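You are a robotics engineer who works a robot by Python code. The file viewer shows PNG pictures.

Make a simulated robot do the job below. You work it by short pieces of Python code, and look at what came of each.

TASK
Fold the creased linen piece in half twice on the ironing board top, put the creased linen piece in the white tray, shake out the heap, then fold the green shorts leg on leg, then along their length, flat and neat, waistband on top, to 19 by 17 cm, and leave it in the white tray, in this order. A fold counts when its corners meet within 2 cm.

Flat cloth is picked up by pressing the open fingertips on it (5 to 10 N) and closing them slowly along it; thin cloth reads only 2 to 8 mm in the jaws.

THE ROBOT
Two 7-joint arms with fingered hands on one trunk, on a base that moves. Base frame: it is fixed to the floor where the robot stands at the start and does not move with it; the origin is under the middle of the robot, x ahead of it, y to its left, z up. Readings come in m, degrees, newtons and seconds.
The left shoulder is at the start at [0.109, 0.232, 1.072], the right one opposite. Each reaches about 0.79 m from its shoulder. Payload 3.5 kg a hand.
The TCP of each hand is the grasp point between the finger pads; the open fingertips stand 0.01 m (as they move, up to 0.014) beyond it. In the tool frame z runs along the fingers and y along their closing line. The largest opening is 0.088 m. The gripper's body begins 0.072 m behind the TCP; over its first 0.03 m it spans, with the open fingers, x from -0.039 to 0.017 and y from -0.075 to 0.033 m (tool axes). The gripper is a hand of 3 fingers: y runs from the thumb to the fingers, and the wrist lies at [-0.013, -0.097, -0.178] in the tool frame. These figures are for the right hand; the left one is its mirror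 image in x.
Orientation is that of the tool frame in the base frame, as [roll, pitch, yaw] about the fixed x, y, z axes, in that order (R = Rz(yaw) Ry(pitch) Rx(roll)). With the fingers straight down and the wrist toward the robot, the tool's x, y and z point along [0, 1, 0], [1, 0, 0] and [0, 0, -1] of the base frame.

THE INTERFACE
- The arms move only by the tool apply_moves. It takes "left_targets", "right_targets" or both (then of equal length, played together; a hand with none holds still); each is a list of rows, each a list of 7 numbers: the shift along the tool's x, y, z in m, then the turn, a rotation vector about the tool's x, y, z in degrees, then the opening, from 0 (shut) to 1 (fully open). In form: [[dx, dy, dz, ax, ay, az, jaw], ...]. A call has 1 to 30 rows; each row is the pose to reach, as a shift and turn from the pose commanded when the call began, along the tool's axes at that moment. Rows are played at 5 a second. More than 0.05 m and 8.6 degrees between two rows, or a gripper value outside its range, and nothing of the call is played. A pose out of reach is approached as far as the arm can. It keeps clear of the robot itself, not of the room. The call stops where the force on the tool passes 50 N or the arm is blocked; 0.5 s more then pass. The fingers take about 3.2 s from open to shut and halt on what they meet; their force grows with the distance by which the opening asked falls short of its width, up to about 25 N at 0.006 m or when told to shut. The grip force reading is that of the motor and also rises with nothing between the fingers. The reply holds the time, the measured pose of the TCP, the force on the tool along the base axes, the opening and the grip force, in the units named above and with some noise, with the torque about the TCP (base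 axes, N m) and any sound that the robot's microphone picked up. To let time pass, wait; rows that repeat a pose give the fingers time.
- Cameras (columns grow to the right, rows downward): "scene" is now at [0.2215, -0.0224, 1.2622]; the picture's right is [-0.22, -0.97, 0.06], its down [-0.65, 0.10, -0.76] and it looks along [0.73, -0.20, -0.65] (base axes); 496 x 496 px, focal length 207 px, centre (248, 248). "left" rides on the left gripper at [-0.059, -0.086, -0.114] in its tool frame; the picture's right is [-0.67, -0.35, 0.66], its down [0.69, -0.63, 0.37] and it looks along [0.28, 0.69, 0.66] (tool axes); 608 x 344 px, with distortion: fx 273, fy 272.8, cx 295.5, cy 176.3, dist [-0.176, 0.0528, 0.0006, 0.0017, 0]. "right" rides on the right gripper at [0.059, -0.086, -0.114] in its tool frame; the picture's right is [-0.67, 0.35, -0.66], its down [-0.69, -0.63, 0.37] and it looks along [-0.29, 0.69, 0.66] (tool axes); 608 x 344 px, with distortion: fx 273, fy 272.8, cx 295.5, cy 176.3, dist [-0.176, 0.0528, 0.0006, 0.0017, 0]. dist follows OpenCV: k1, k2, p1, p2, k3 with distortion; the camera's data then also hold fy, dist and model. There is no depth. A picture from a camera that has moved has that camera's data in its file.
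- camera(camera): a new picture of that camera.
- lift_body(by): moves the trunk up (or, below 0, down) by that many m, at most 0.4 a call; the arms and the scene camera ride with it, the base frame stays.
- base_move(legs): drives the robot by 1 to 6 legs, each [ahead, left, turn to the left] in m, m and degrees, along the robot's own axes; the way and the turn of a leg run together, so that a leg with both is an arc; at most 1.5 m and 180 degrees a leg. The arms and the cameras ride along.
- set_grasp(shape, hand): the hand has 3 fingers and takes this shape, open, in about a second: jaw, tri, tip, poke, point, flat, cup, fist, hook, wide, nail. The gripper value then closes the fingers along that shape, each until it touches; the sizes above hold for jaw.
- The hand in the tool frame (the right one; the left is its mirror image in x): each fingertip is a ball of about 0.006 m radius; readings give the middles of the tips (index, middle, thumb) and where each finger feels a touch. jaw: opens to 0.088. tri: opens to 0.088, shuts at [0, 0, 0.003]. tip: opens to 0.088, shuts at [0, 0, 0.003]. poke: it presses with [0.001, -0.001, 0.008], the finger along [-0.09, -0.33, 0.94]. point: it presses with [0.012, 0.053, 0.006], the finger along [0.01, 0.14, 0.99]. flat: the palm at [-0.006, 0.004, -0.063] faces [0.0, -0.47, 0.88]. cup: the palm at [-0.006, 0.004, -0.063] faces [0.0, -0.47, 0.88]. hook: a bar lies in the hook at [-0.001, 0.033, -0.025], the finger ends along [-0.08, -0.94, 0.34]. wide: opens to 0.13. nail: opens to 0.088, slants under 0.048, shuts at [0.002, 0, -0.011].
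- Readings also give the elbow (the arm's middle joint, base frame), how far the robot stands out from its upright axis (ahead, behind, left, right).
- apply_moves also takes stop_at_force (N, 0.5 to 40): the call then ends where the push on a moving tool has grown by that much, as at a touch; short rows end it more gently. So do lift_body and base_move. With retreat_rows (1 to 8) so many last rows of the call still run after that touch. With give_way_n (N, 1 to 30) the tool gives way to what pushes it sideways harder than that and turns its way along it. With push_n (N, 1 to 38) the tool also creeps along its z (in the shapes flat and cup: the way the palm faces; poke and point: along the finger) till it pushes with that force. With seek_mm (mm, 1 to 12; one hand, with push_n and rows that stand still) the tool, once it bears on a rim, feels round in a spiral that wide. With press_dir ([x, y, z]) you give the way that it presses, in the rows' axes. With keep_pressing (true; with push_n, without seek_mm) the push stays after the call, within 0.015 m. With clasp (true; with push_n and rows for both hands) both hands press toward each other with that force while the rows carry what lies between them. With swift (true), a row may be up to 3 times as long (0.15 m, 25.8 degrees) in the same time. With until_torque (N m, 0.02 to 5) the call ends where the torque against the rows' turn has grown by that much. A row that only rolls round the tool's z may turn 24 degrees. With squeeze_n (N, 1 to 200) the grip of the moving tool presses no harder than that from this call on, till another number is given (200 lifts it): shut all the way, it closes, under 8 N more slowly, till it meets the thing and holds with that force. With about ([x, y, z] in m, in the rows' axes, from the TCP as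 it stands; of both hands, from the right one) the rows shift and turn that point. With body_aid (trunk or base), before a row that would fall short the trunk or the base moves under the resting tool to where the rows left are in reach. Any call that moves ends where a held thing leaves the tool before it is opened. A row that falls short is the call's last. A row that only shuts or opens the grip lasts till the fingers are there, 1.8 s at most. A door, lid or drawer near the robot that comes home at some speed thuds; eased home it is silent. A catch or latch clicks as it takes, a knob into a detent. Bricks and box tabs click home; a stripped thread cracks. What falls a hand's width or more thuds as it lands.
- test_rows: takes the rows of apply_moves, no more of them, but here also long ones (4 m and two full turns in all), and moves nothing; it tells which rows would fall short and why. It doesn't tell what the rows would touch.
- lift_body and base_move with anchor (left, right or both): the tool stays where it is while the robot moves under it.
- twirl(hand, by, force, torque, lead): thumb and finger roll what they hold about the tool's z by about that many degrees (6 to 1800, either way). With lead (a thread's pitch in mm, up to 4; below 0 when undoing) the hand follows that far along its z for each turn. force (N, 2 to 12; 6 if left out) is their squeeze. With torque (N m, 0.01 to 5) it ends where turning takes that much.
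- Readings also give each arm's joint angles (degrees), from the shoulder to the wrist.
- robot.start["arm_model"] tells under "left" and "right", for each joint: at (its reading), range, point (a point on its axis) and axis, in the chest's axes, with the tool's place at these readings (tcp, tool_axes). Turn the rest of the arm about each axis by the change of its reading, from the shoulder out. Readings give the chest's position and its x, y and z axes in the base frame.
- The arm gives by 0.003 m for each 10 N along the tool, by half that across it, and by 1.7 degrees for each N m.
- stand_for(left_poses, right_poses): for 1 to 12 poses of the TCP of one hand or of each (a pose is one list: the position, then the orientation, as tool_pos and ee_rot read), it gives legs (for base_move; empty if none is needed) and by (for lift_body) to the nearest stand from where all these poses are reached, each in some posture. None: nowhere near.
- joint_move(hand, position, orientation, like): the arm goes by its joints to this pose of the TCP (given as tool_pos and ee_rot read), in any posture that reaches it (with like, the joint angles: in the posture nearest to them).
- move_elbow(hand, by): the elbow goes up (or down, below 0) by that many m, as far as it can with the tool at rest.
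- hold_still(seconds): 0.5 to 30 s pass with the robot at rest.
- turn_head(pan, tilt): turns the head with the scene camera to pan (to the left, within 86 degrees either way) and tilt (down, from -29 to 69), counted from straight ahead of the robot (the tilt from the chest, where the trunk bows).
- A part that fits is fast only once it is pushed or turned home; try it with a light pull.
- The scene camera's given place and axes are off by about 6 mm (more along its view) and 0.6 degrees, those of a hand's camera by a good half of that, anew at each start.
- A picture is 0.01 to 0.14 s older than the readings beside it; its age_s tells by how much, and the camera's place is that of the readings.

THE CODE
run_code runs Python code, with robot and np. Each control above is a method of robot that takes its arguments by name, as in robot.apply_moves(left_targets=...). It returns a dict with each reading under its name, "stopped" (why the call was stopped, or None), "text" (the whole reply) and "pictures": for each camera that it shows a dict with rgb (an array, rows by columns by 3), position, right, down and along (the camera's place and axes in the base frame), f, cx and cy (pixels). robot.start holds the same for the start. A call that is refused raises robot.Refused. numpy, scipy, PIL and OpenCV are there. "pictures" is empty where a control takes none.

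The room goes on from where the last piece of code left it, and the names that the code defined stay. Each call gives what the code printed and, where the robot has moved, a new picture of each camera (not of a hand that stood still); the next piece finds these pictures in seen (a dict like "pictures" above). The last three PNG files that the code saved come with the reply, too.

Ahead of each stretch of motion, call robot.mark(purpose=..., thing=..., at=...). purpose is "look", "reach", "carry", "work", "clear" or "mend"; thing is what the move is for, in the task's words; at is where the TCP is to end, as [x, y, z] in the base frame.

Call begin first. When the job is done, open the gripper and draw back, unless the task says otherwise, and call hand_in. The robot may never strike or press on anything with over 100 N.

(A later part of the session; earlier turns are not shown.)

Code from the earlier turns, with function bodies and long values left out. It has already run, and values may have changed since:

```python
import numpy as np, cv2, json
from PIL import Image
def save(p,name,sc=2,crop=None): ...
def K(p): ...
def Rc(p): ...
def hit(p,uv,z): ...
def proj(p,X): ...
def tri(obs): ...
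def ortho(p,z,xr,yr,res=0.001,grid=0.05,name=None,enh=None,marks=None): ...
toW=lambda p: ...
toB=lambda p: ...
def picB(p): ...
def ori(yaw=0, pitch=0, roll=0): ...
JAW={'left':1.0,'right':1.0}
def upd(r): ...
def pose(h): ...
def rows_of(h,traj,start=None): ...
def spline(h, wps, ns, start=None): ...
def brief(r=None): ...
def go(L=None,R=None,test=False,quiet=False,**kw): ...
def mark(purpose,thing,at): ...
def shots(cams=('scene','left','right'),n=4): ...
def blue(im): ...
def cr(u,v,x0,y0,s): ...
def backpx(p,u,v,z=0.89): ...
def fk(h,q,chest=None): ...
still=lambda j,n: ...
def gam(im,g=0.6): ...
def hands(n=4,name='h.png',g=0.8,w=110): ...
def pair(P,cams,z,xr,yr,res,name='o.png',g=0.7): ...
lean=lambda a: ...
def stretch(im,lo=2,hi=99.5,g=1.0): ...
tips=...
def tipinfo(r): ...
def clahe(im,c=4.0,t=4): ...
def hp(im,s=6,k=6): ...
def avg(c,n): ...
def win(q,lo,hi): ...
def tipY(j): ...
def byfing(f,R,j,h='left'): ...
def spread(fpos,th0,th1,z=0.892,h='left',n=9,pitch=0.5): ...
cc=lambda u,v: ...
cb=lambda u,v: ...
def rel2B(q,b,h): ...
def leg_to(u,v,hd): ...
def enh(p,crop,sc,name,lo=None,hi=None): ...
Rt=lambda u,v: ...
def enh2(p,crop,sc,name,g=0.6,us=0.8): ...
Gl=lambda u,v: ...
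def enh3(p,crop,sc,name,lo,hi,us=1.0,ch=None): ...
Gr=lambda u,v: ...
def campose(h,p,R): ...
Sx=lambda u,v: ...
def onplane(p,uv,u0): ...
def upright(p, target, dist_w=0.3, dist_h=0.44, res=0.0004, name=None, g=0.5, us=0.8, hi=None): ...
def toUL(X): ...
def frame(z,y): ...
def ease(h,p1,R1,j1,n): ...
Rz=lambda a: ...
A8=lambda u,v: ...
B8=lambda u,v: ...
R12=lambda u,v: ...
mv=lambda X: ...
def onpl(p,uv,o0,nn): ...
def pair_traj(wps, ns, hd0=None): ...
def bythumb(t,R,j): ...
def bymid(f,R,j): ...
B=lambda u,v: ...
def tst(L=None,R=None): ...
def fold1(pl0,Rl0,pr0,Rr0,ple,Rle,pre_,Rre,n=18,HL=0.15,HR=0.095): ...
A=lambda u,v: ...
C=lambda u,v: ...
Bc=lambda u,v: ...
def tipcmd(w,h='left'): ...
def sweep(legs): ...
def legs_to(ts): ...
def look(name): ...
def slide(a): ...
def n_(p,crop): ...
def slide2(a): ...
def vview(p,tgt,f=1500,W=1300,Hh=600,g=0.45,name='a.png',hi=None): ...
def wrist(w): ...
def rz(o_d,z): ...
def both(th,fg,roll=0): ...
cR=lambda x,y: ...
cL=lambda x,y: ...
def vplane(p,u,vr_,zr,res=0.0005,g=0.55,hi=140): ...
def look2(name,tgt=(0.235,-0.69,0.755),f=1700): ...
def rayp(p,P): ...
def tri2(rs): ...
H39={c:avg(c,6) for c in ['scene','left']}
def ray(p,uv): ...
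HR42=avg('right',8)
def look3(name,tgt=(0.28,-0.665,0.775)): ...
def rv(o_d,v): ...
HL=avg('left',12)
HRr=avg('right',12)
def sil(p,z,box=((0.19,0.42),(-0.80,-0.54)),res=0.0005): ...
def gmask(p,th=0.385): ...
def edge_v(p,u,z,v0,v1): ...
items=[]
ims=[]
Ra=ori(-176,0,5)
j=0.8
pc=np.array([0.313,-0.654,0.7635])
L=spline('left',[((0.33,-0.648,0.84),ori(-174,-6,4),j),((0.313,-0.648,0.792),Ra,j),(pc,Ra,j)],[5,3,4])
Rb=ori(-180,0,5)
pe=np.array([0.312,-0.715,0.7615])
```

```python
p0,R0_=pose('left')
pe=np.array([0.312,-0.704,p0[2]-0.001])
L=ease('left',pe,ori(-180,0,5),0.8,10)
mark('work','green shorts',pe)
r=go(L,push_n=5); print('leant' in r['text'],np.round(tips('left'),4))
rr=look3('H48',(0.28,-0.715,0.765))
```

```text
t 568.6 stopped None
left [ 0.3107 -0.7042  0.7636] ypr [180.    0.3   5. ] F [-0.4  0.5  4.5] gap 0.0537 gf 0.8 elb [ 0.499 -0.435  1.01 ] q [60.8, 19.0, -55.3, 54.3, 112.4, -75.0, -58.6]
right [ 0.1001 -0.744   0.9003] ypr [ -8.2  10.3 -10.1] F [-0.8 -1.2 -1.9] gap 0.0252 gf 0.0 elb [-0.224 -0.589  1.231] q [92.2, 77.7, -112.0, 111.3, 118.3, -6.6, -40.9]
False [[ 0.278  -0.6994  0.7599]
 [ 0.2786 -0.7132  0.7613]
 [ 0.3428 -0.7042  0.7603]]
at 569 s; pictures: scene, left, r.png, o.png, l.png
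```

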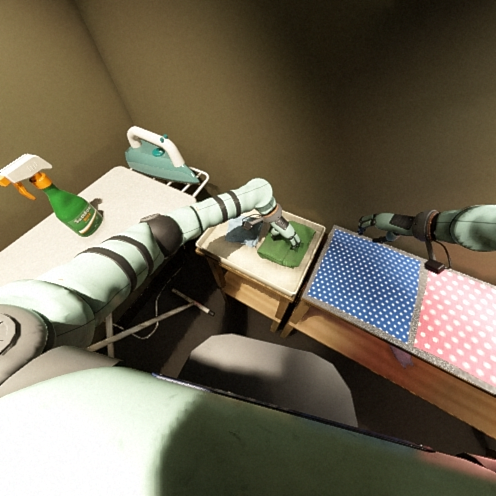

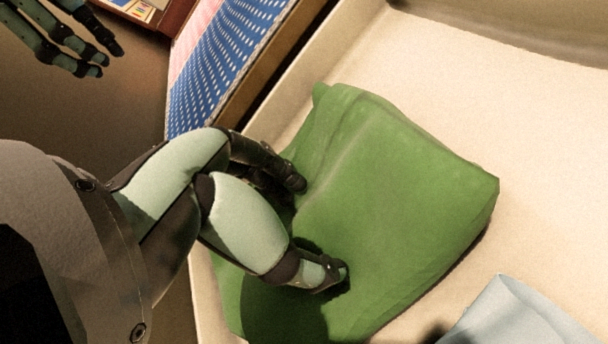

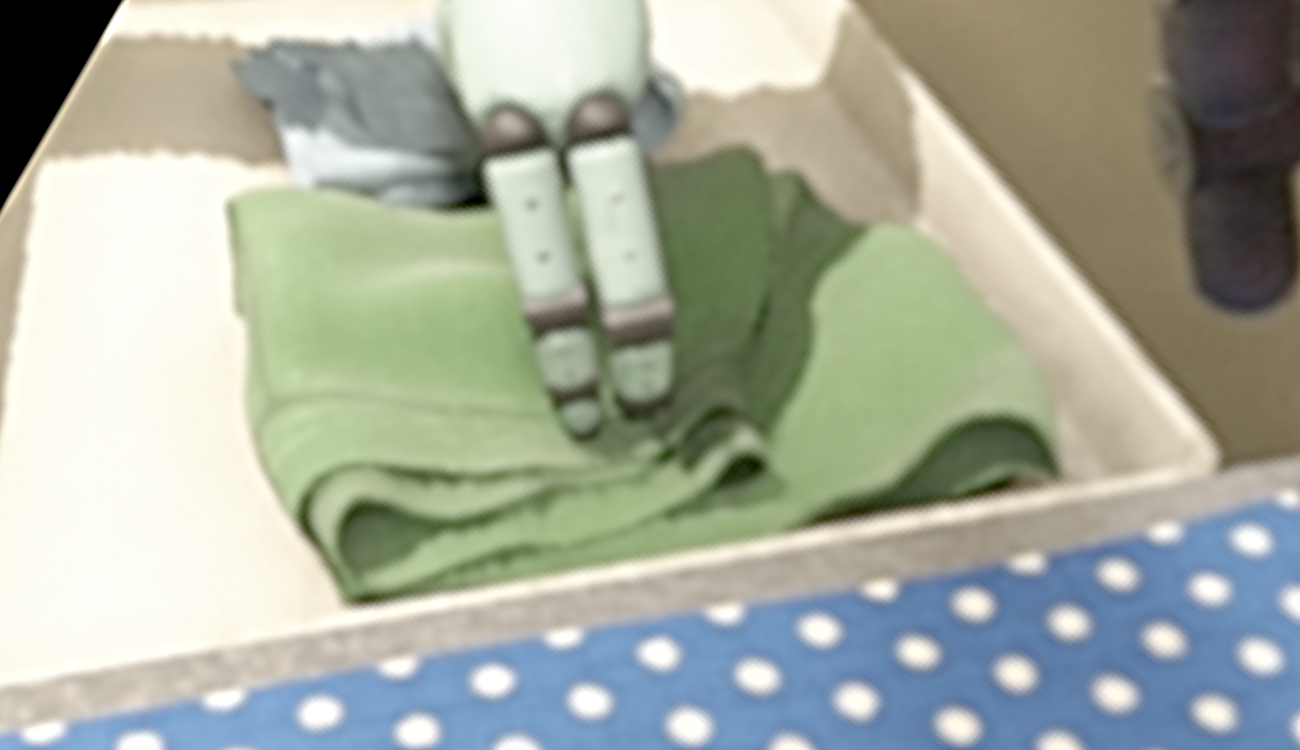

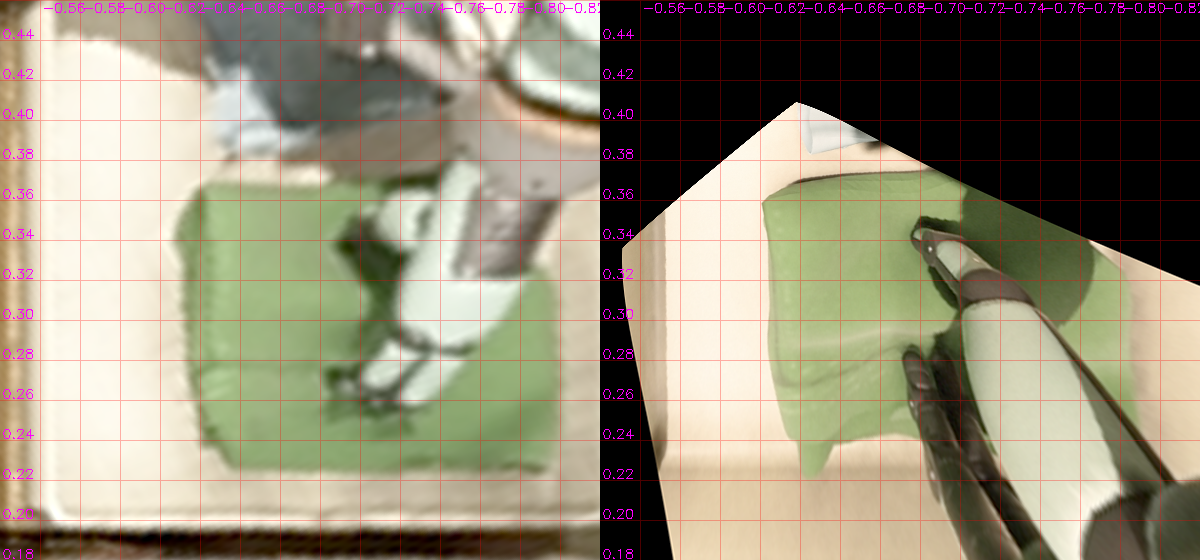

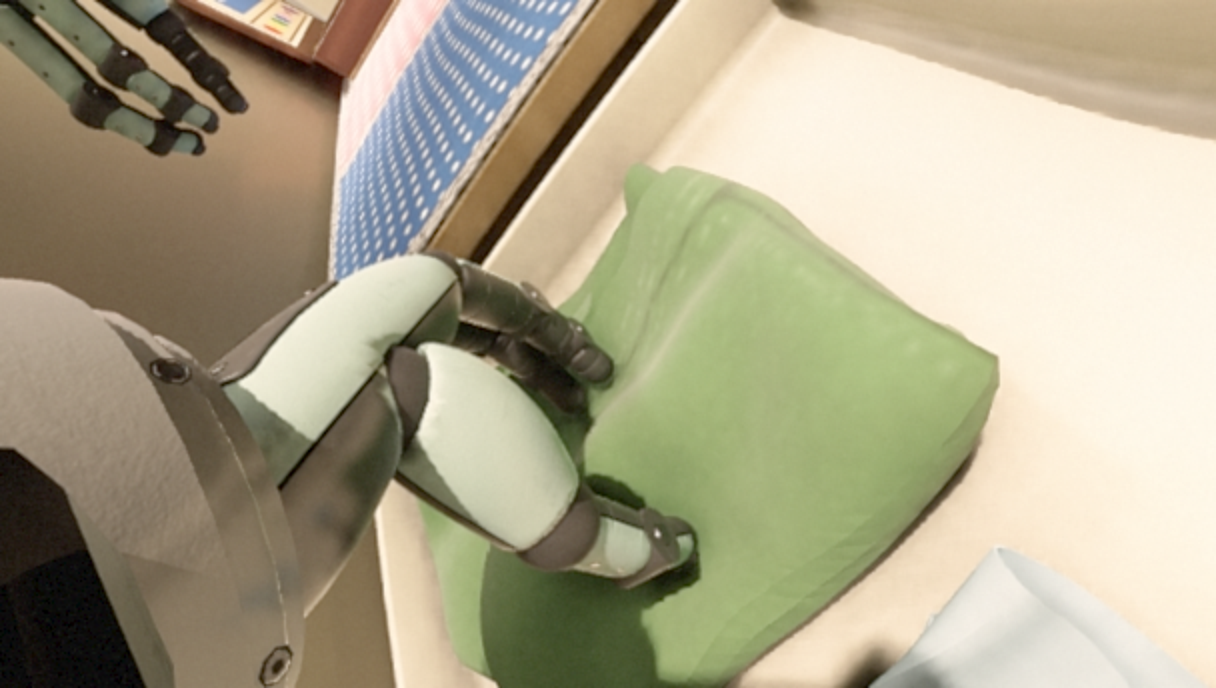

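```python
print(r['text']); print([round(float(w[2]),3) for w in L], JAW)
for u in (0.26,0.28,0.30,0.32):
    print(u,[edge_v(H48['right'],u,z,-0.78,-0.835) for z in (0.755,0.762)], edge_v(H48['scene'],u,0.757,-0.78,-0.835))
for u in (0.26,0.28,0.30,0.32,0.335,0.35,0.358): print(u,edge_v(H48['left'],u,0.758,-0.65,-0.61))
```

```text
t: 568.6
left_tool_pos: [0.4665, -0.6122, 0.7636]
left_ee_rot: [179.7, -5.0, -76.5]
left_force: [-0.5, 0.4, 4.5]
left_torque: [0.05, 0.06, 0.0]
left_finger_gap: 0.0537
left_finger_force: 0.8
left_shape: jaw
left_fingertips: [[-0.0051, 0.0327, 0.0034], [0.0088, 0.0321, 0.0032], [-0.0003, -0.0321, 0.0031]]
left_joint angles: [60.8, 19.0, -55.3, 54.3, 112.4, -75.0, -58.6]
left_elbow: [0.587, -0.306, 1.01]
right_tool_pos: [0.271, -0.7001, 0.9003]
right_ee_rot: [169.5, 9.9, 93.5]
right_force: [-0.5, -1.4, -1.9]
right_torque: [0.28, -0.14, 0.31]
right_finger_gap: 0.0252
right_finger_force: 0.0
right_shape: jaw
right_fingertips: [[0.0047, 0.0191, 0.0031], [-0.0086, 0.0193, 0.004], [0.0004, -0.0198, 0.0018]]
right_joint angles: [92.2, 77.7, -112.0, 111.3, 118.3, -6.6, -40.9]
right_elbow: [-0.08, -0.625, 1.231]
left joints allow a turn about the tool's z of: [30.0, -150.0]
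trunk travel left (down, up): [-0.245, 0.21]
robot x, y, heading: [0.199, -0.1704, -58.6]
stands out: [0.6, 0.26, 0.34, 0.55]
chest position: [0.2014, -0.1777, 1.168]
chest axes: [[0.5137, -0.8495, -0.1203], [0.8558, 0.5174, 0.001], [0.0614, -0.1035, 0.9927]]
head pan, tilt: [12.0, 52.0]
stops so far: 1
[0.8, 0.8, 0.8, 0.8, 0.8, 0.8, 0.8, 0.8, 0.8, 0.8] {'left': np.float64(0.8), 'right': np.float64(0.3)}
0.26 [np.float64(-0.7992), np.float64(-0.8281)] -0.8209
0.28 [np.float64(-0.8333), np.float64(-0.8082)] -0.8206
0.3 [np.float64(-0.8109), np.float64(-0.8054)] -0.8195
0.32 [np.float64(-0.8102), np.float64(-0.8041)] -0.8144
0.26 -0.6282
0.28 -0.6245
0.3 -0.624
0.32 -0.6242
0.335 -0.624
0.35 -0.6218
0.358 -0.6208
at 569 s; pictures: none, as the robot has not moved
```

```python
p0,R0_=pose('left'); JAW['left']=0.65
pe=np.array([0.3107,-0.716,p0[2]+0.0003])
L=ease('left',pe,ori(-180,0,5),0.85,6); L+= [L[-1]]
mark('work','green shorts',pe)
r=go(L); print('leant' in r['text'],np.round(tips('left'),4))
rr=look3('H49',(0.28,-0.725,0.765))
```

```text
t 570.9 stopped None
left [ 0.3108 -0.7161  0.7641] ypr [180.    0.2   5. ] F [ 1.2 -0.3  4.4] gap 0.0731 gf 8.7 elb [ 0.487 -0.443  1.015] q [62.6, 16.5, -54.4, 48.6, 113.3, -76.0, -61.1]
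right [ 0.0997 -0.7441  0.9003] ypr [ -8.2  10.3 -10.1] F [-0.6 -1.1 -1.8] gap 0.0252 gf 0.1 elb [-0.224 -0.589  1.231] q [92.3, 77.7, -112.1, 111.4, 118.3, -6.6, -40.9]
False [[ 0.2744 -0.7116  0.7589]
 [ 0.2702 -0.7249  0.7624]
 [ 0.341  -0.7161  0.7591]]
at 571 s; pictures: scene, left, r.png, o.png, l.png
```

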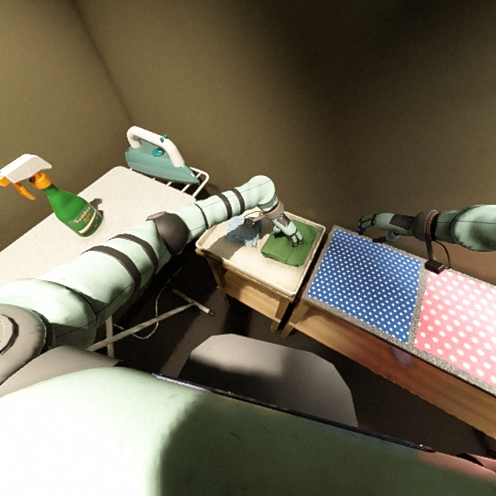

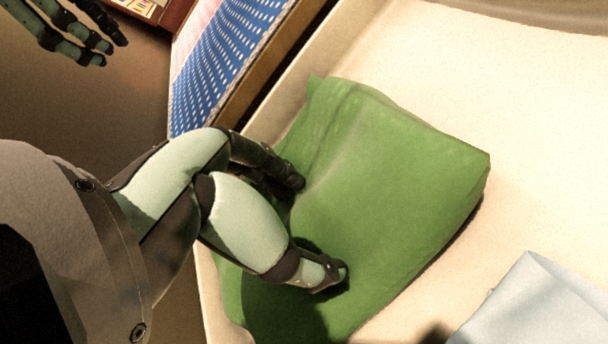

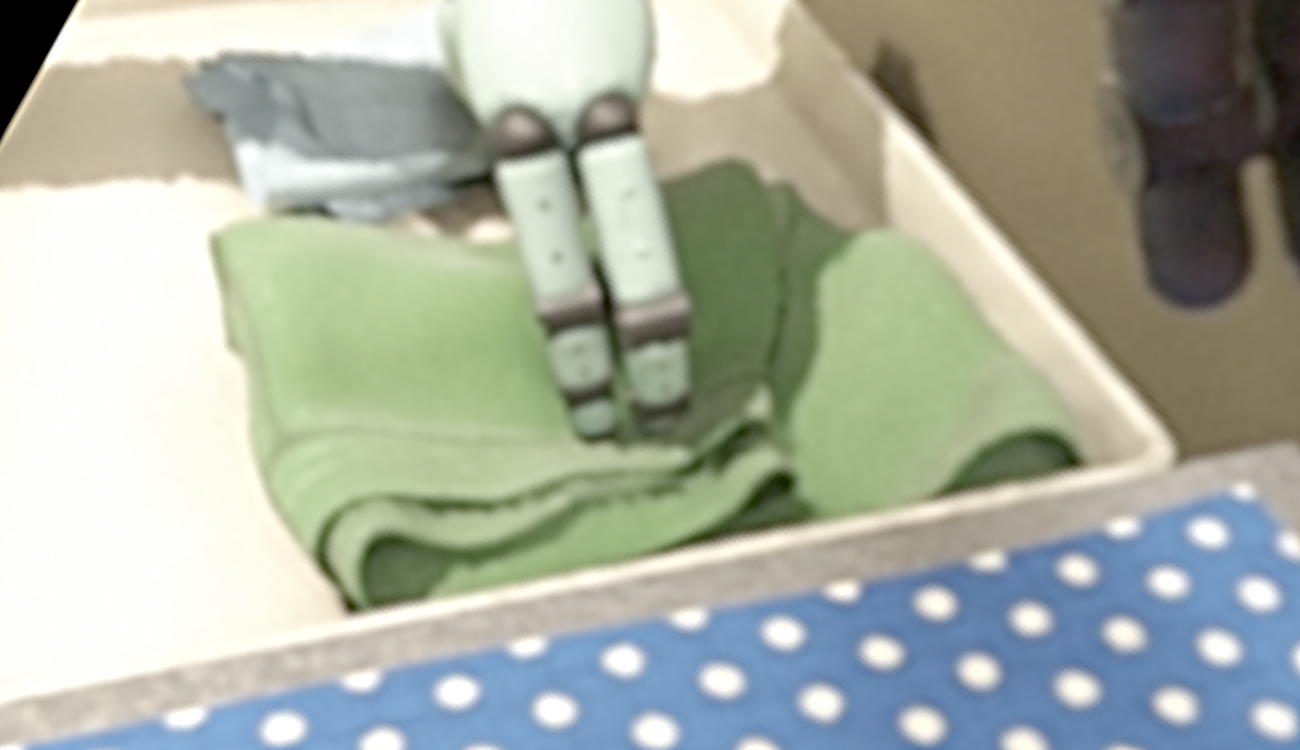

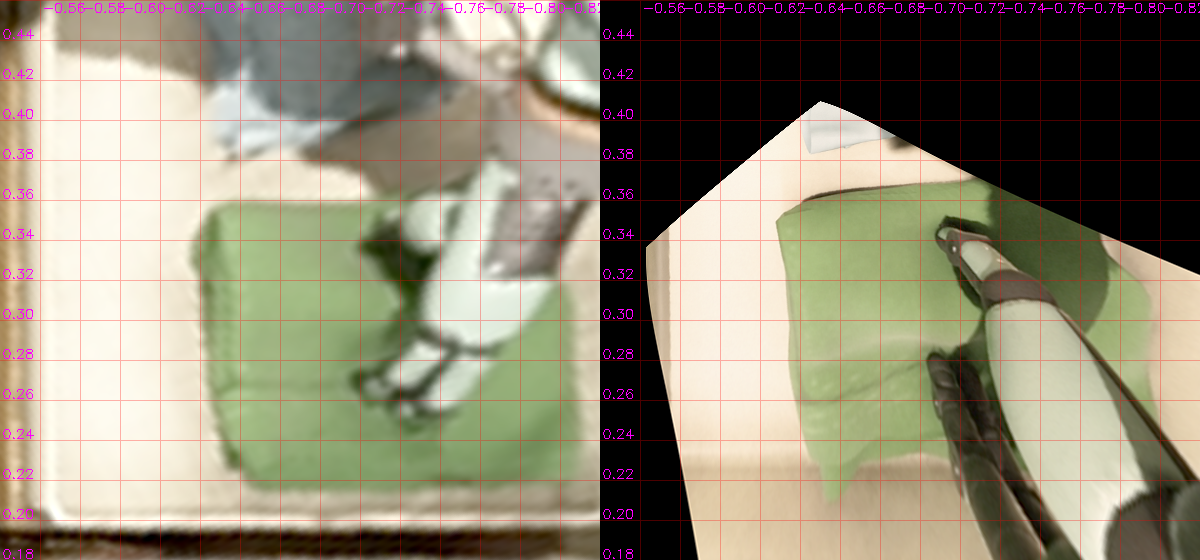

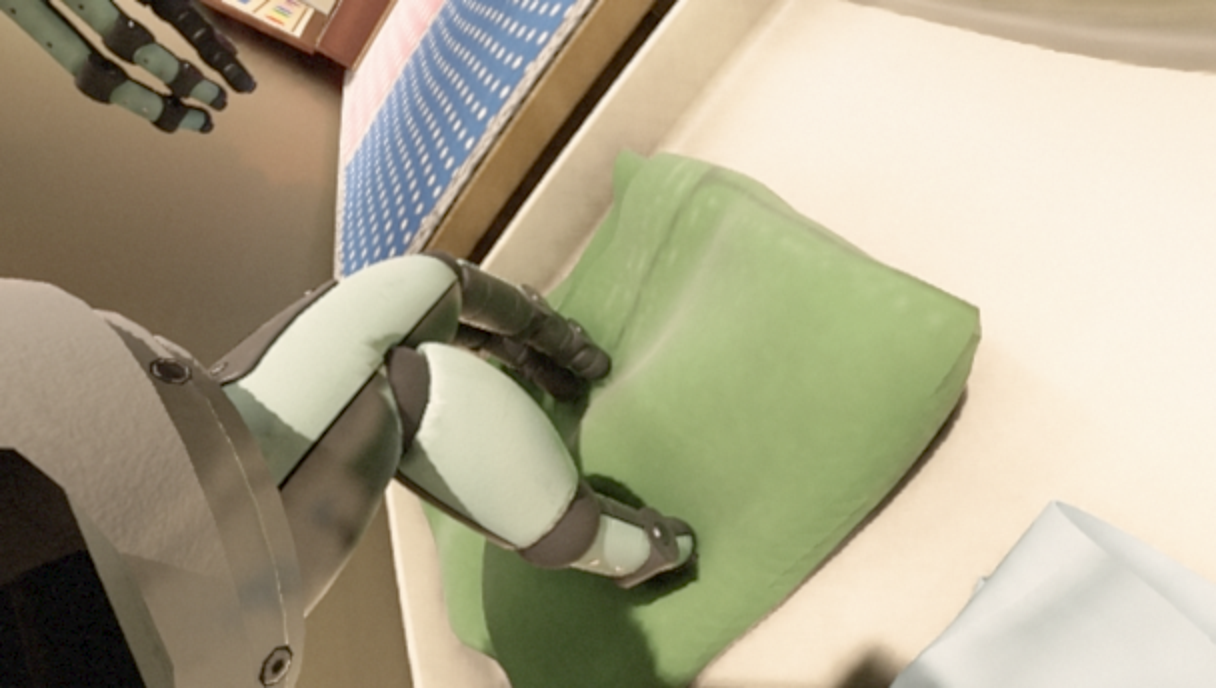

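```python
p0,R0_=pose('left')
pe=np.array([0.3195,-0.718,p0[2]+0.0012])
L=ease('left',pe,ori(-181,0,5),0.85,5); L+= [L[-1]]
mark('work','green shorts',pe)
r=go(L); print('leant' in r['text'],np.round(tips('left'),4))
rr=look3('H50',(0.28,-0.725,0.765))
```

```text
t 573.0 stopped None
left [ 0.3203 -0.7183  0.7645] ypr [179.   -0.5   5.1] F [ 0.   0.2 -1.1] gap 0.0539 gf 0.7 elb [ 0.487 -0.445  1.018] q [63.2, 16.6, -54.0, 47.0, 114.1, -77.6, -62.7]
right [ 0.1001 -0.7443  0.9003] ypr [ -8.2  10.3 -10.1] F [-0.7 -1.1 -1.7] gap 0.0252 gf 0.1 elb [-0.224 -0.589  1.231] q [92.3, 77.7, -112.1, 111.4, 118.2, -6.6, -40.8]
False [[ 0.2859 -0.7129  0.7616]
 [ 0.2867 -0.7267  0.7624]
 [ 0.3533 -0.7188  0.7627]]
at 573 s; pictures: scene, left, r.png, o.png, l.png
```

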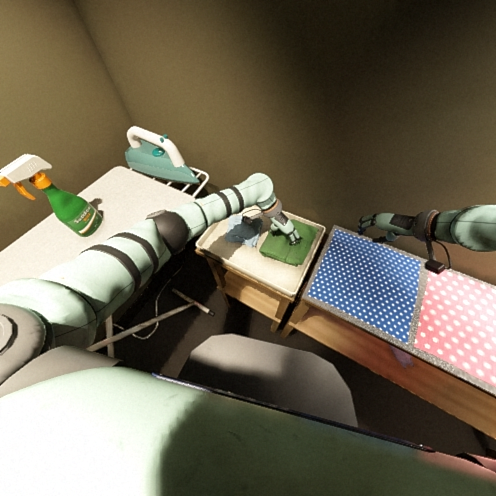

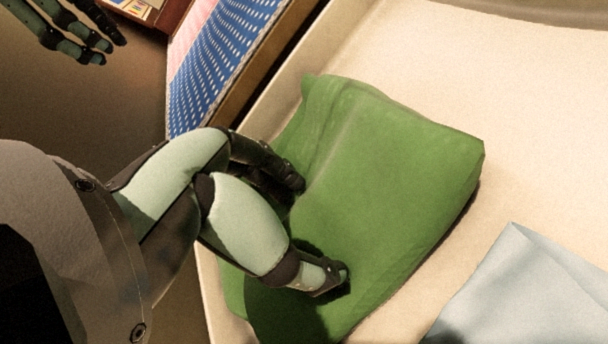

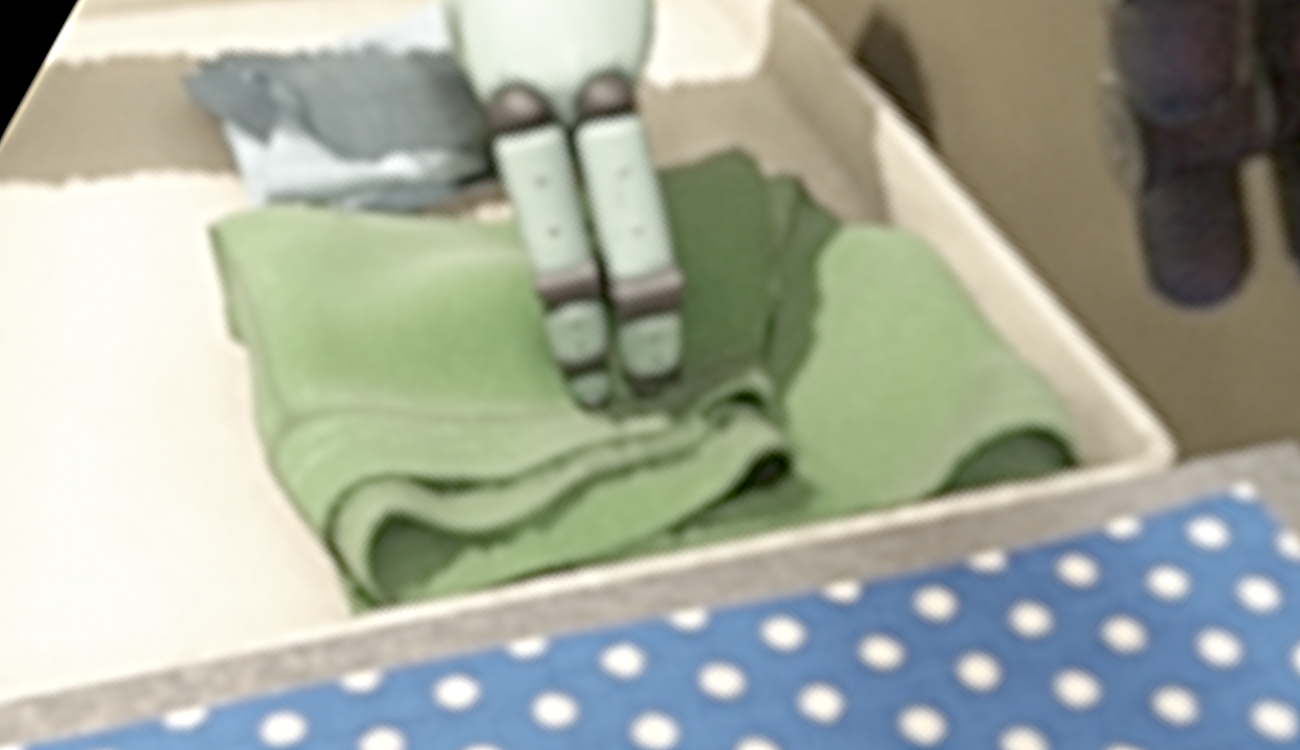

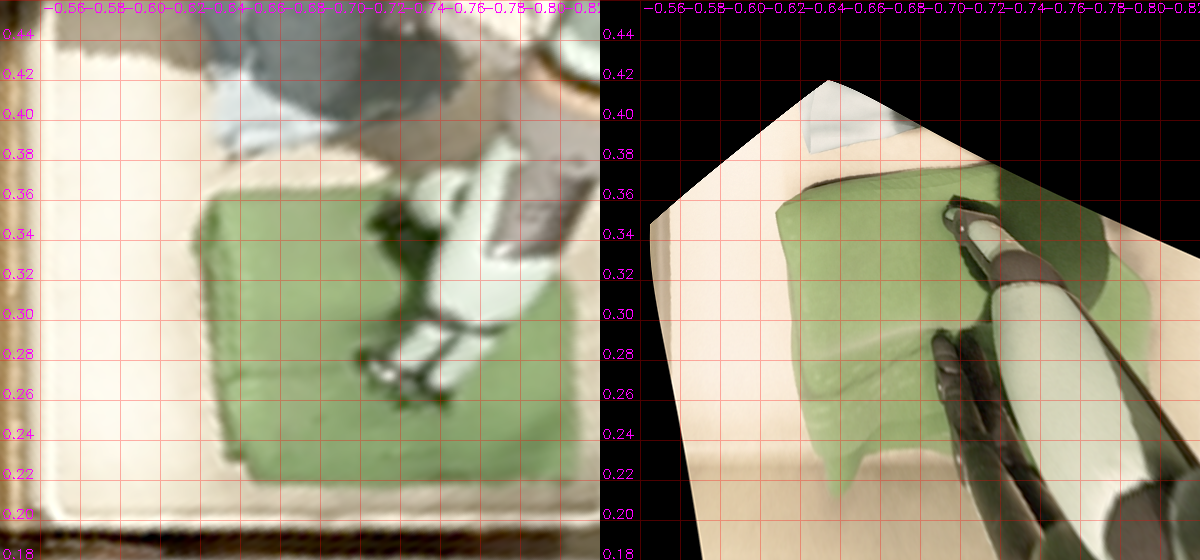

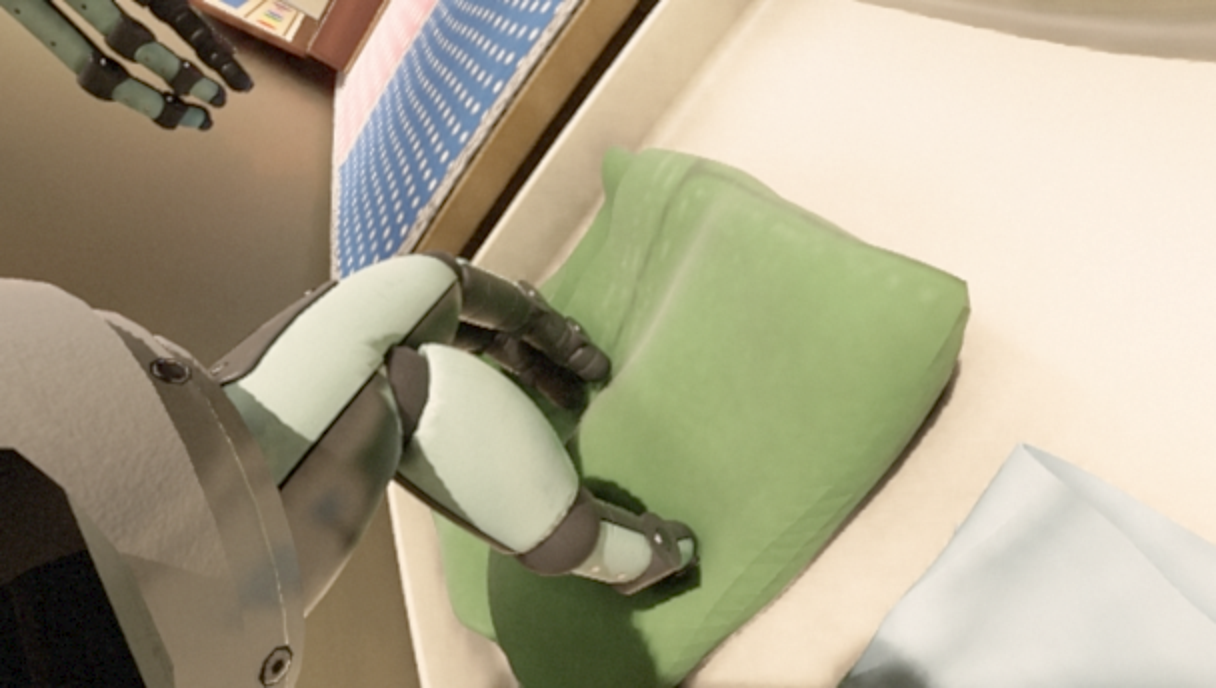

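```python
p0,R0_=pose('left')
L=spline('left',[(p0+[0.001,0,0.005],R0_,0.85),(p0+[0.002,0,0.03],R0_,0.85),((0.36,-0.70,0.87),ori(-176,-10,4),0.8),((0.41,-0.70,0.92),ori(-172,-18,4),0.7)],[4,3,4,4])
print(tst(L),wrist(L[-1]))
mark('clear','green shorts',L[-1][0])
r=go(L); print('leant' in r['text'])
rr=look3('H51',(0.28,-0.725,0.765))
rs=vview(H51['scene'],(0.32,-0.71,0.765),f=3000,W=1100,Hh=900,name='l.png',g=0.7,hi=190)
```

```text
every row is in reach |  [ 0.44681693 -0.69538282  1.11971278]
t 576.5 stopped None
left [ 0.4105 -0.7002  0.9196] ypr [-171.9  -18.     3.9] F [1.5 0.5 0.5] gap 0.0634 gf 0.0 elb [ 0.579 -0.437  1.115] q [75.7, 39.0, -59.9, 77.4, 116.6, -93.0, -23.9]
right [ 0.1004 -0.7443  0.9002] ypr [ -8.2  10.3 -10.1] F [-0.6 -1.  -1.8] gap 0.0252 gf 0.1 elb [-0.224 -0.589  1.231] q [92.3, 77.8, -112.1, 111.4, 118.2, -6.5, -40.8]
False
at 576 s; pictures: scene, left, r.png, o.png, l.png
```

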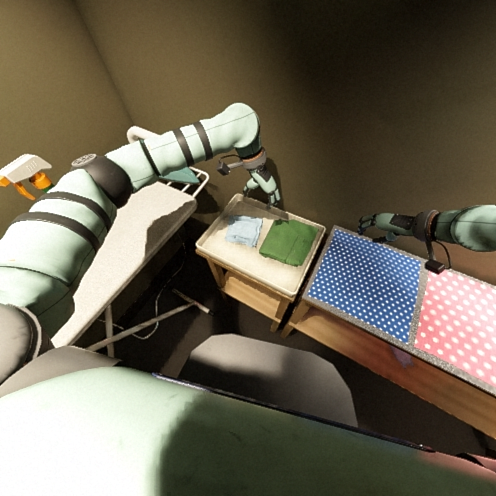

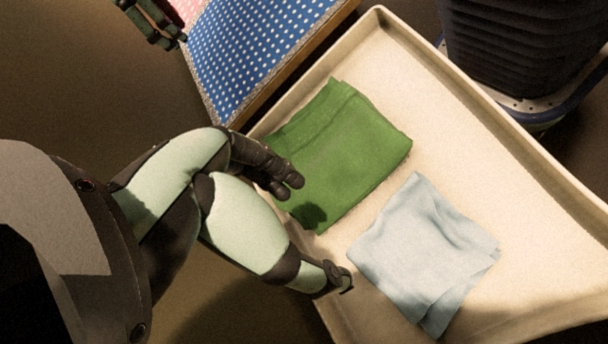

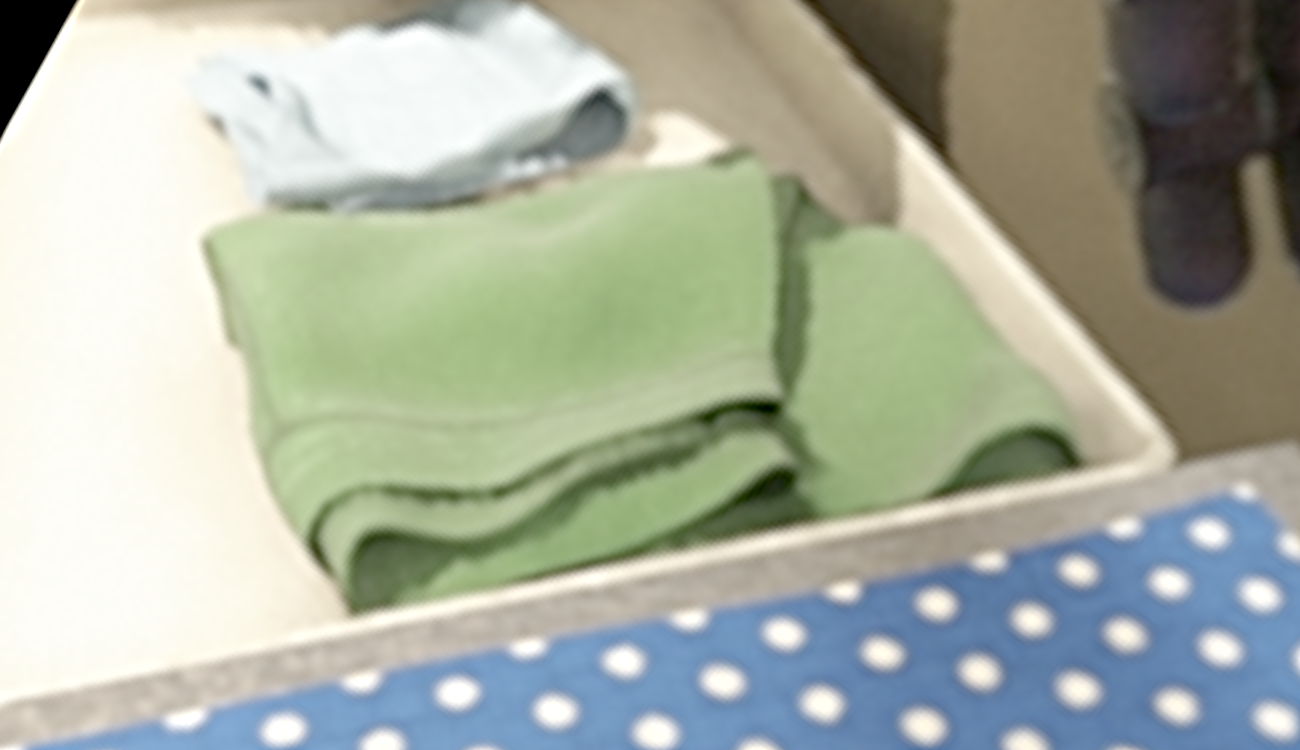

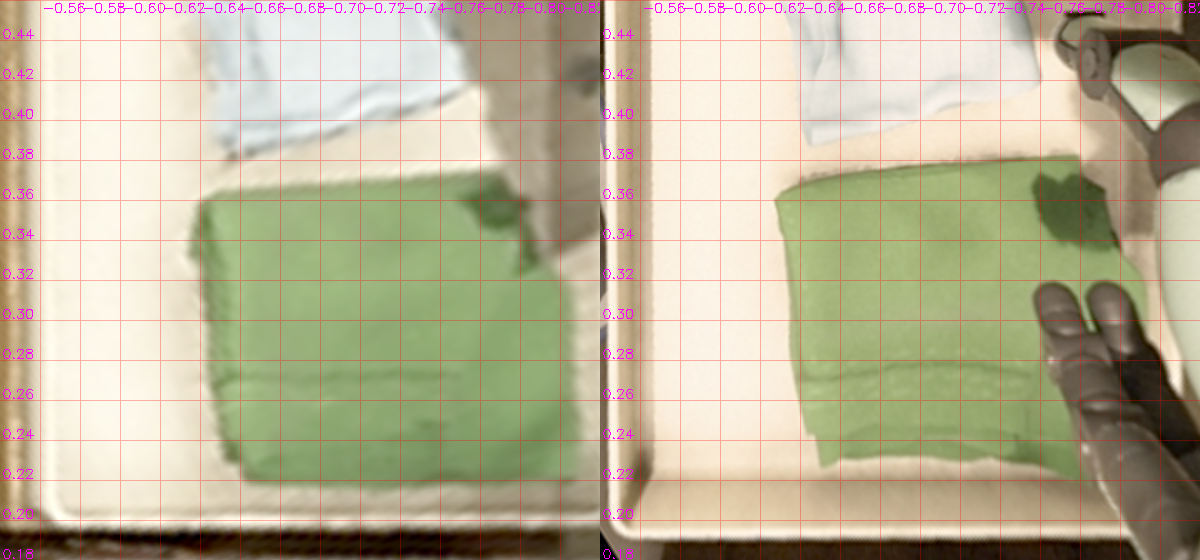

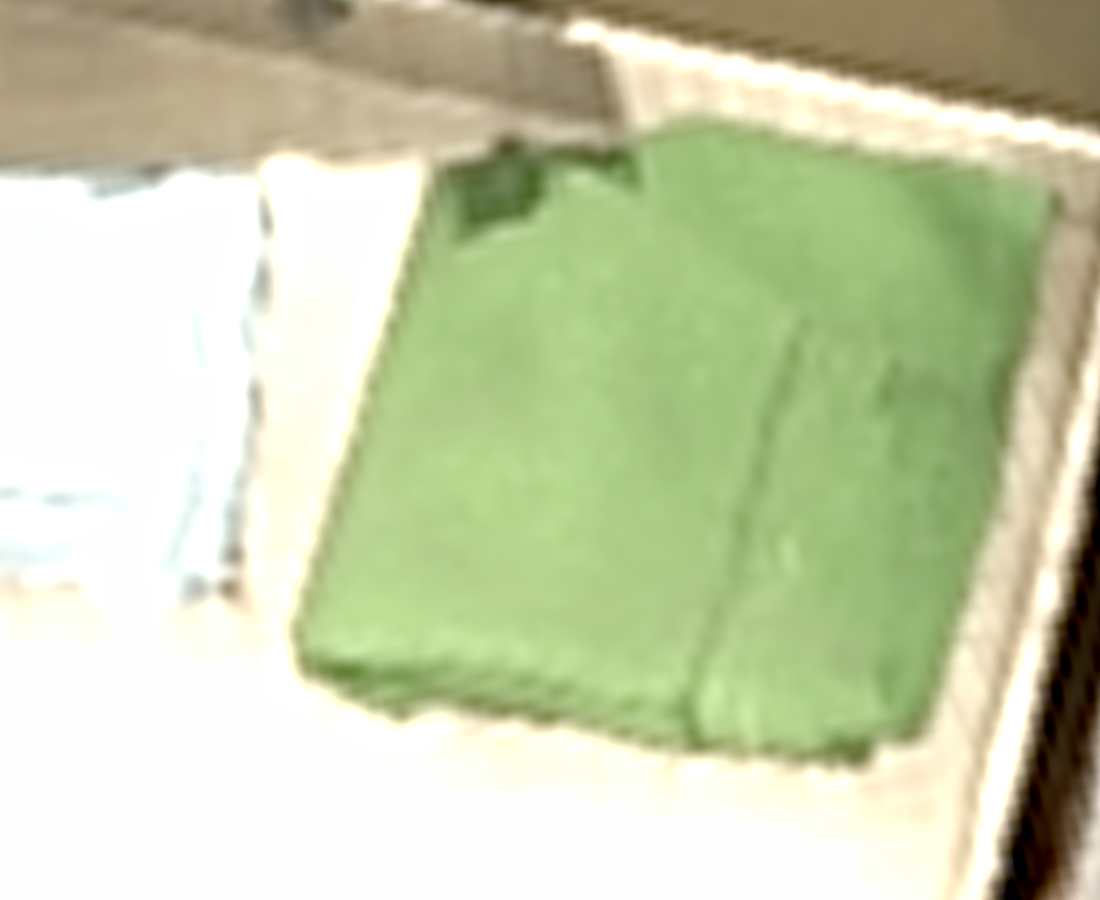

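```python
HL=avg('left',12); HRr=avg('right',12); HS=avg('scene',12)
rl=vview(HL,(0.30,-0.705,0.765),f=1600,W=1400,Hh=1000,name='l.png',g=0.6,hi=200)
rr=vview(HRr,(0.28,-0.725,0.765),f=2200,W=1500,Hh=800,name='r.png',g=0.6,hi=170)
print('far')
for u in (0.24,0.26,0.28,0.30,0.315):
    print(u,[[float(edge_v(p,u,z,-0.795,-0.835)) for z in (0.755,0.762)] for p in (HRr,HL,H50['left'],HS)])
print('near')
for u in (0.235,0.25,0.28,0.30,0.32,0.335,0.35,0.358): print(u,[float(edge_v(p,u,0.757,-0.66,-0.615)) for p in (HL,HRr,HS)])
for z in (0.755,0.762):
    c,m=sil(HS,z,box=((0.19,0.42),(-0.85,-0.59)))
    rect=cv2.minAreaRect((c*1000).astype(np.float32)); print(z,rect,'area',m.sum()*0.25/100)
    for a in (0,3,6,9):
        ca,sa=np.cos(np.radians(a)),np.sin(np.radians(a)); print('  ',a,np.ptp(c@[ca,sa]).round(4),np.ptp(c@[-sa,ca]).round(4))
Image.fromarray(m*255).save('a.png')
```

```text
far
0.24 [[-0.8162, -0.809], [-0.815, -0.8342], [-0.833, -0.829], [-0.8332, -0.827]]
0.26 [[-0.8235, -0.8178], [-0.8295, -0.8285], [-0.8182, -0.8148], [-0.8278, -0.822]]
0.28 [[-0.8202, -0.8145], [-0.8218, -0.8182], [-0.8035, -0.8], [-0.8275, -0.8212]]
0.3 [[-0.8192, -0.8145], [-0.8105, -0.807], [-0.8198, -0.8342], [-0.8278, -0.8212]]
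0.315 [[-0.8198, -0.814], [-0.8018, -0.8018], [-0.7958, -0.8095], [-0.8258, -0.8228]]
near
0.235 [-0.6488, -0.6468, -0.6547]
0.25 [-0.6414, -0.6417, -0.6504]
0.28 [-0.635, -0.6333, -0.6442]
0.3 [-0.635, -0.6319, -0.6442]
0.32 [-0.6336, -0.6316, -0.642]
0.335 [-0.6322, -0.6274, -0.6361]
0.35 [-0.6291, -0.6265, -0.642]
0.358 [-0.6274, -0.6257, -0.6389]
0.755 ((291.9025573730469, -734.9509887695312), (154.22935485839844, 184.9929656982422), 4.289153099060059) area 256.2375
   0 0.155 0.1915
   3 0.1538 0.1864
   6 0.1583 0.1837
   9 0.1658 0.1823
0.762 ((291.416748046875, -729.8348388671875), (152.05606079101562, 183.00711059570312), 3.6411852836608887) area 250.17
   0 0.153 0.189
   3 0.1518 0.184
   6 0.1565 0.1813
   9 0.1641 0.18
at 576 s; pictures: l.png, r.png, a.png
```

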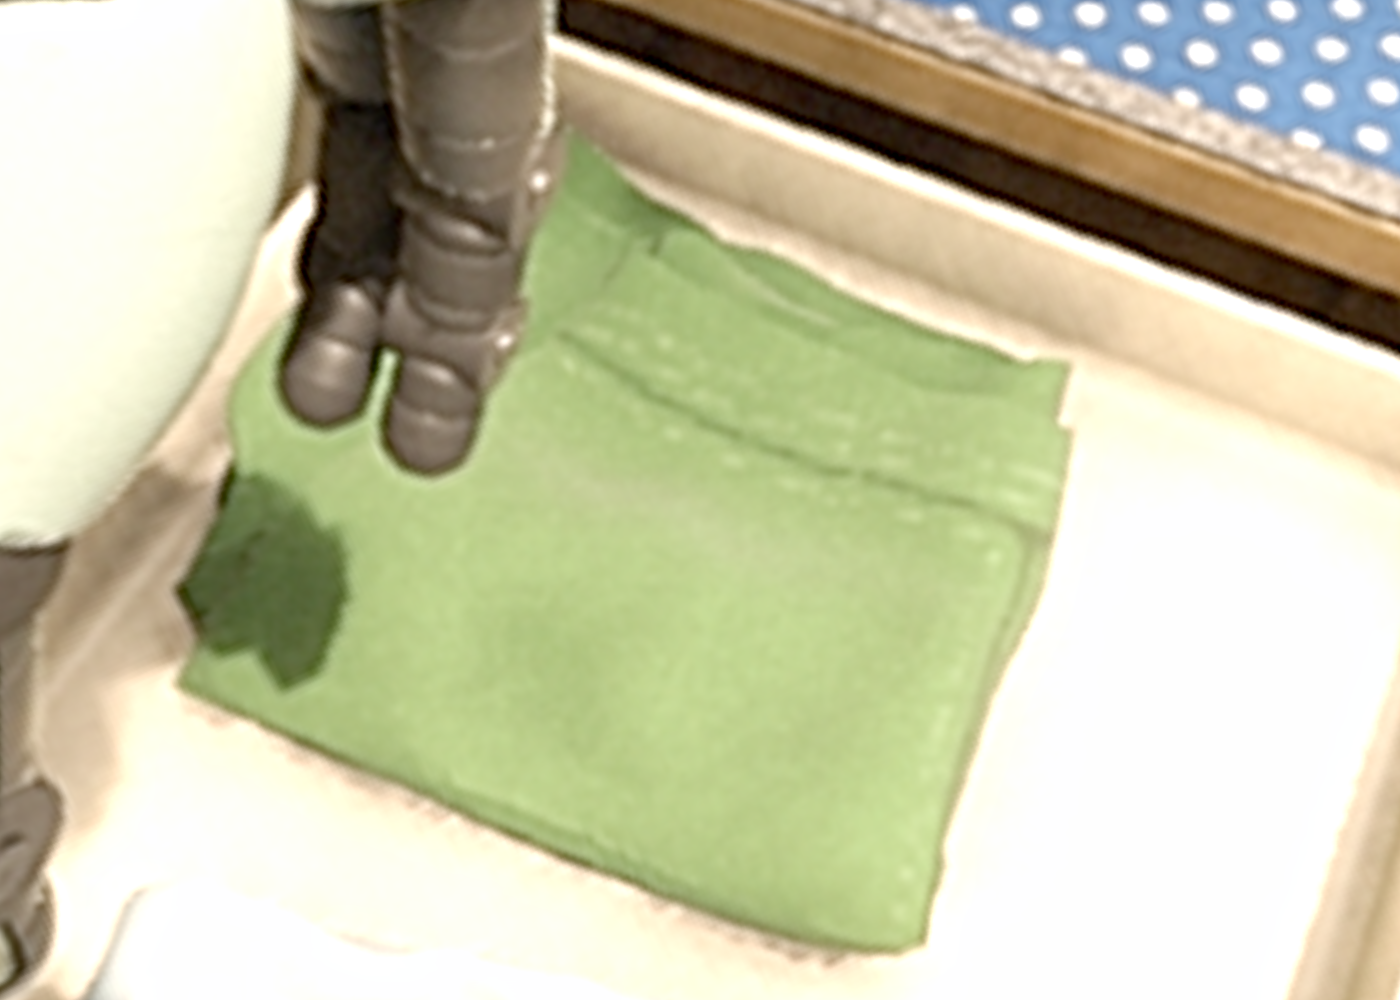

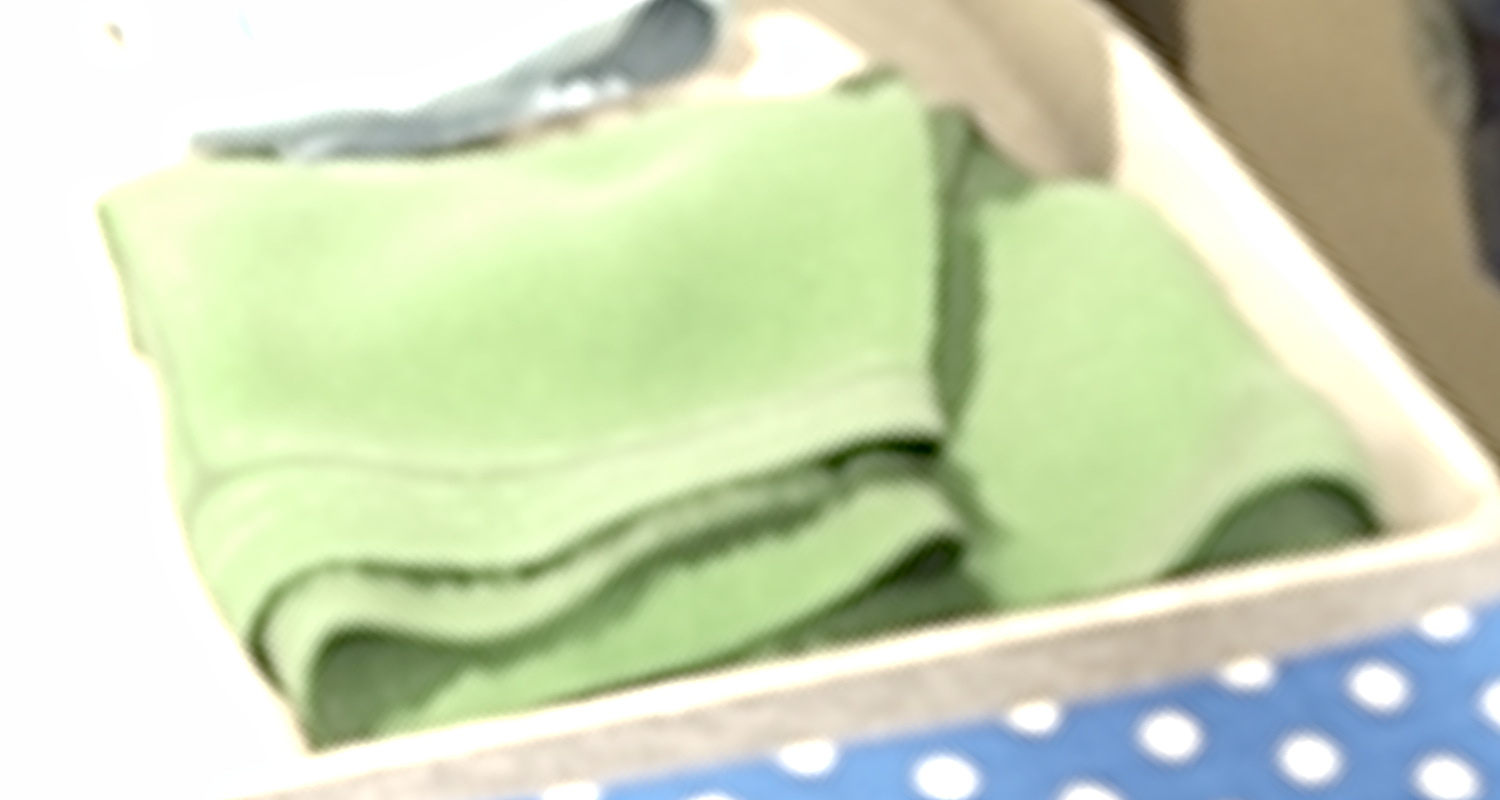

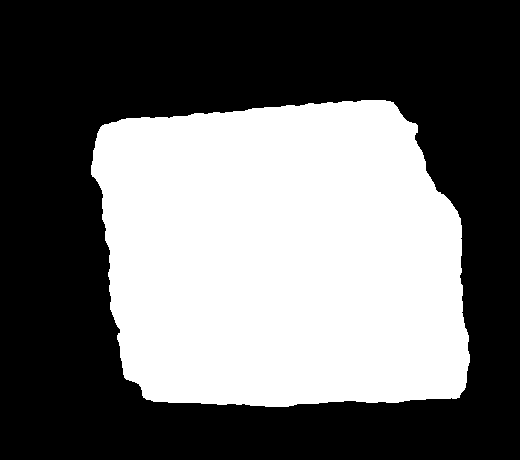

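```python
rs=vview(HS,(0.30,-0.72,0.765),f=3600,W=1100,Hh=1000,name='s.png',g=0.7,hi=170)
P={}
P['bandTopFar']=tri2([rr(940,450),rl(650,250)])
P['bandLowFar']=tri2([rr(962,548),rl(662,232)])
P['seamFar']=tri2([rr(928,375),rl(560,333)])
P['bandNearOut']=tri2([rr(252,645),rl(1072,428)])
P['bandNearIn']=tri2([rr(312,690),rl(1070,365)])
P['foldFar']=tri2([rr(900,72),rl(178,685)])
P['foldNear']=tri2([rr(100,207),rl(922,943)])
P['hemArch']=tri2([rr(1240,490),rl(572,125)])
P['bandMid']=tri2([rr(700,490),rl(735,285)])
for k,v in P.items(): print(k,v)
for z in (0.756,0.76,0.764,0.768): print(z,rz(rr(1382,528),z))
rq=vview(HL,(0.47,-0.68,0.758),f=1500,W=1300,Hh=1000,name='l.png',g=1.3,hi=235)
names=[k for k,c,p in items if c=='left' and k.startswith('H')]; print(names)
```

```text
bandTopFar (array([ 0.2512, -0.7452,  0.7719]), [0.0021, 0.0021])
bandLowFar (array([ 0.2395, -0.747 ,  0.7629]), [0.0002, 0.0002])
seamFar (array([ 0.277 , -0.753 ,  0.7661]), [0.0013, 0.0013])
bandNearOut (array([ 0.2461, -0.6429,  0.7631]), [0.0006, 0.0006])
bandNearIn (array([ 0.2326, -0.6497,  0.7653]), [0.0, 0.0])
foldFar (array([ 0.3821, -0.7813,  0.7591]), [0.0029, 0.0029])
foldNear (array([ 0.3628, -0.6266,  0.7666]), [0.001, 0.001])
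hemArch (array([ 0.2273, -0.7809,  0.7741]), [0.0045, 0.0045])
bandMid (array([ 0.2534, -0.7155,  0.773 ]), [0.0056, 0.0056])
0.756 [ 0.234 -0.815  0.756]
0.76 [ 0.23  -0.812  0.76 ]
0.764 [ 0.226 -0.81   0.764]
0.768 [ 0.222 -0.807  0.768]
['H', 'H2', 'H3', 'H4', 'H5', 'H6', 'H7', 'H8', 'H9', 'H10', 'H11', 'H12', 'H13', 'H14', 'H15', 'H16', 'H17', 'H18', 'H19', 'H20', 'H21', 'H22', 'H23', 'H24', 'H25', 'H26', 'H27', 'H28', 'H29', 'H30', 'H31', 'H32', 'H33', 'H34', 'H35', 'H36', 'H37', 'H39', 'H40', 'H42', 'H43', 'H44', 'H45', 'H46']
at 576 s; pictures: s.png, l.png
```

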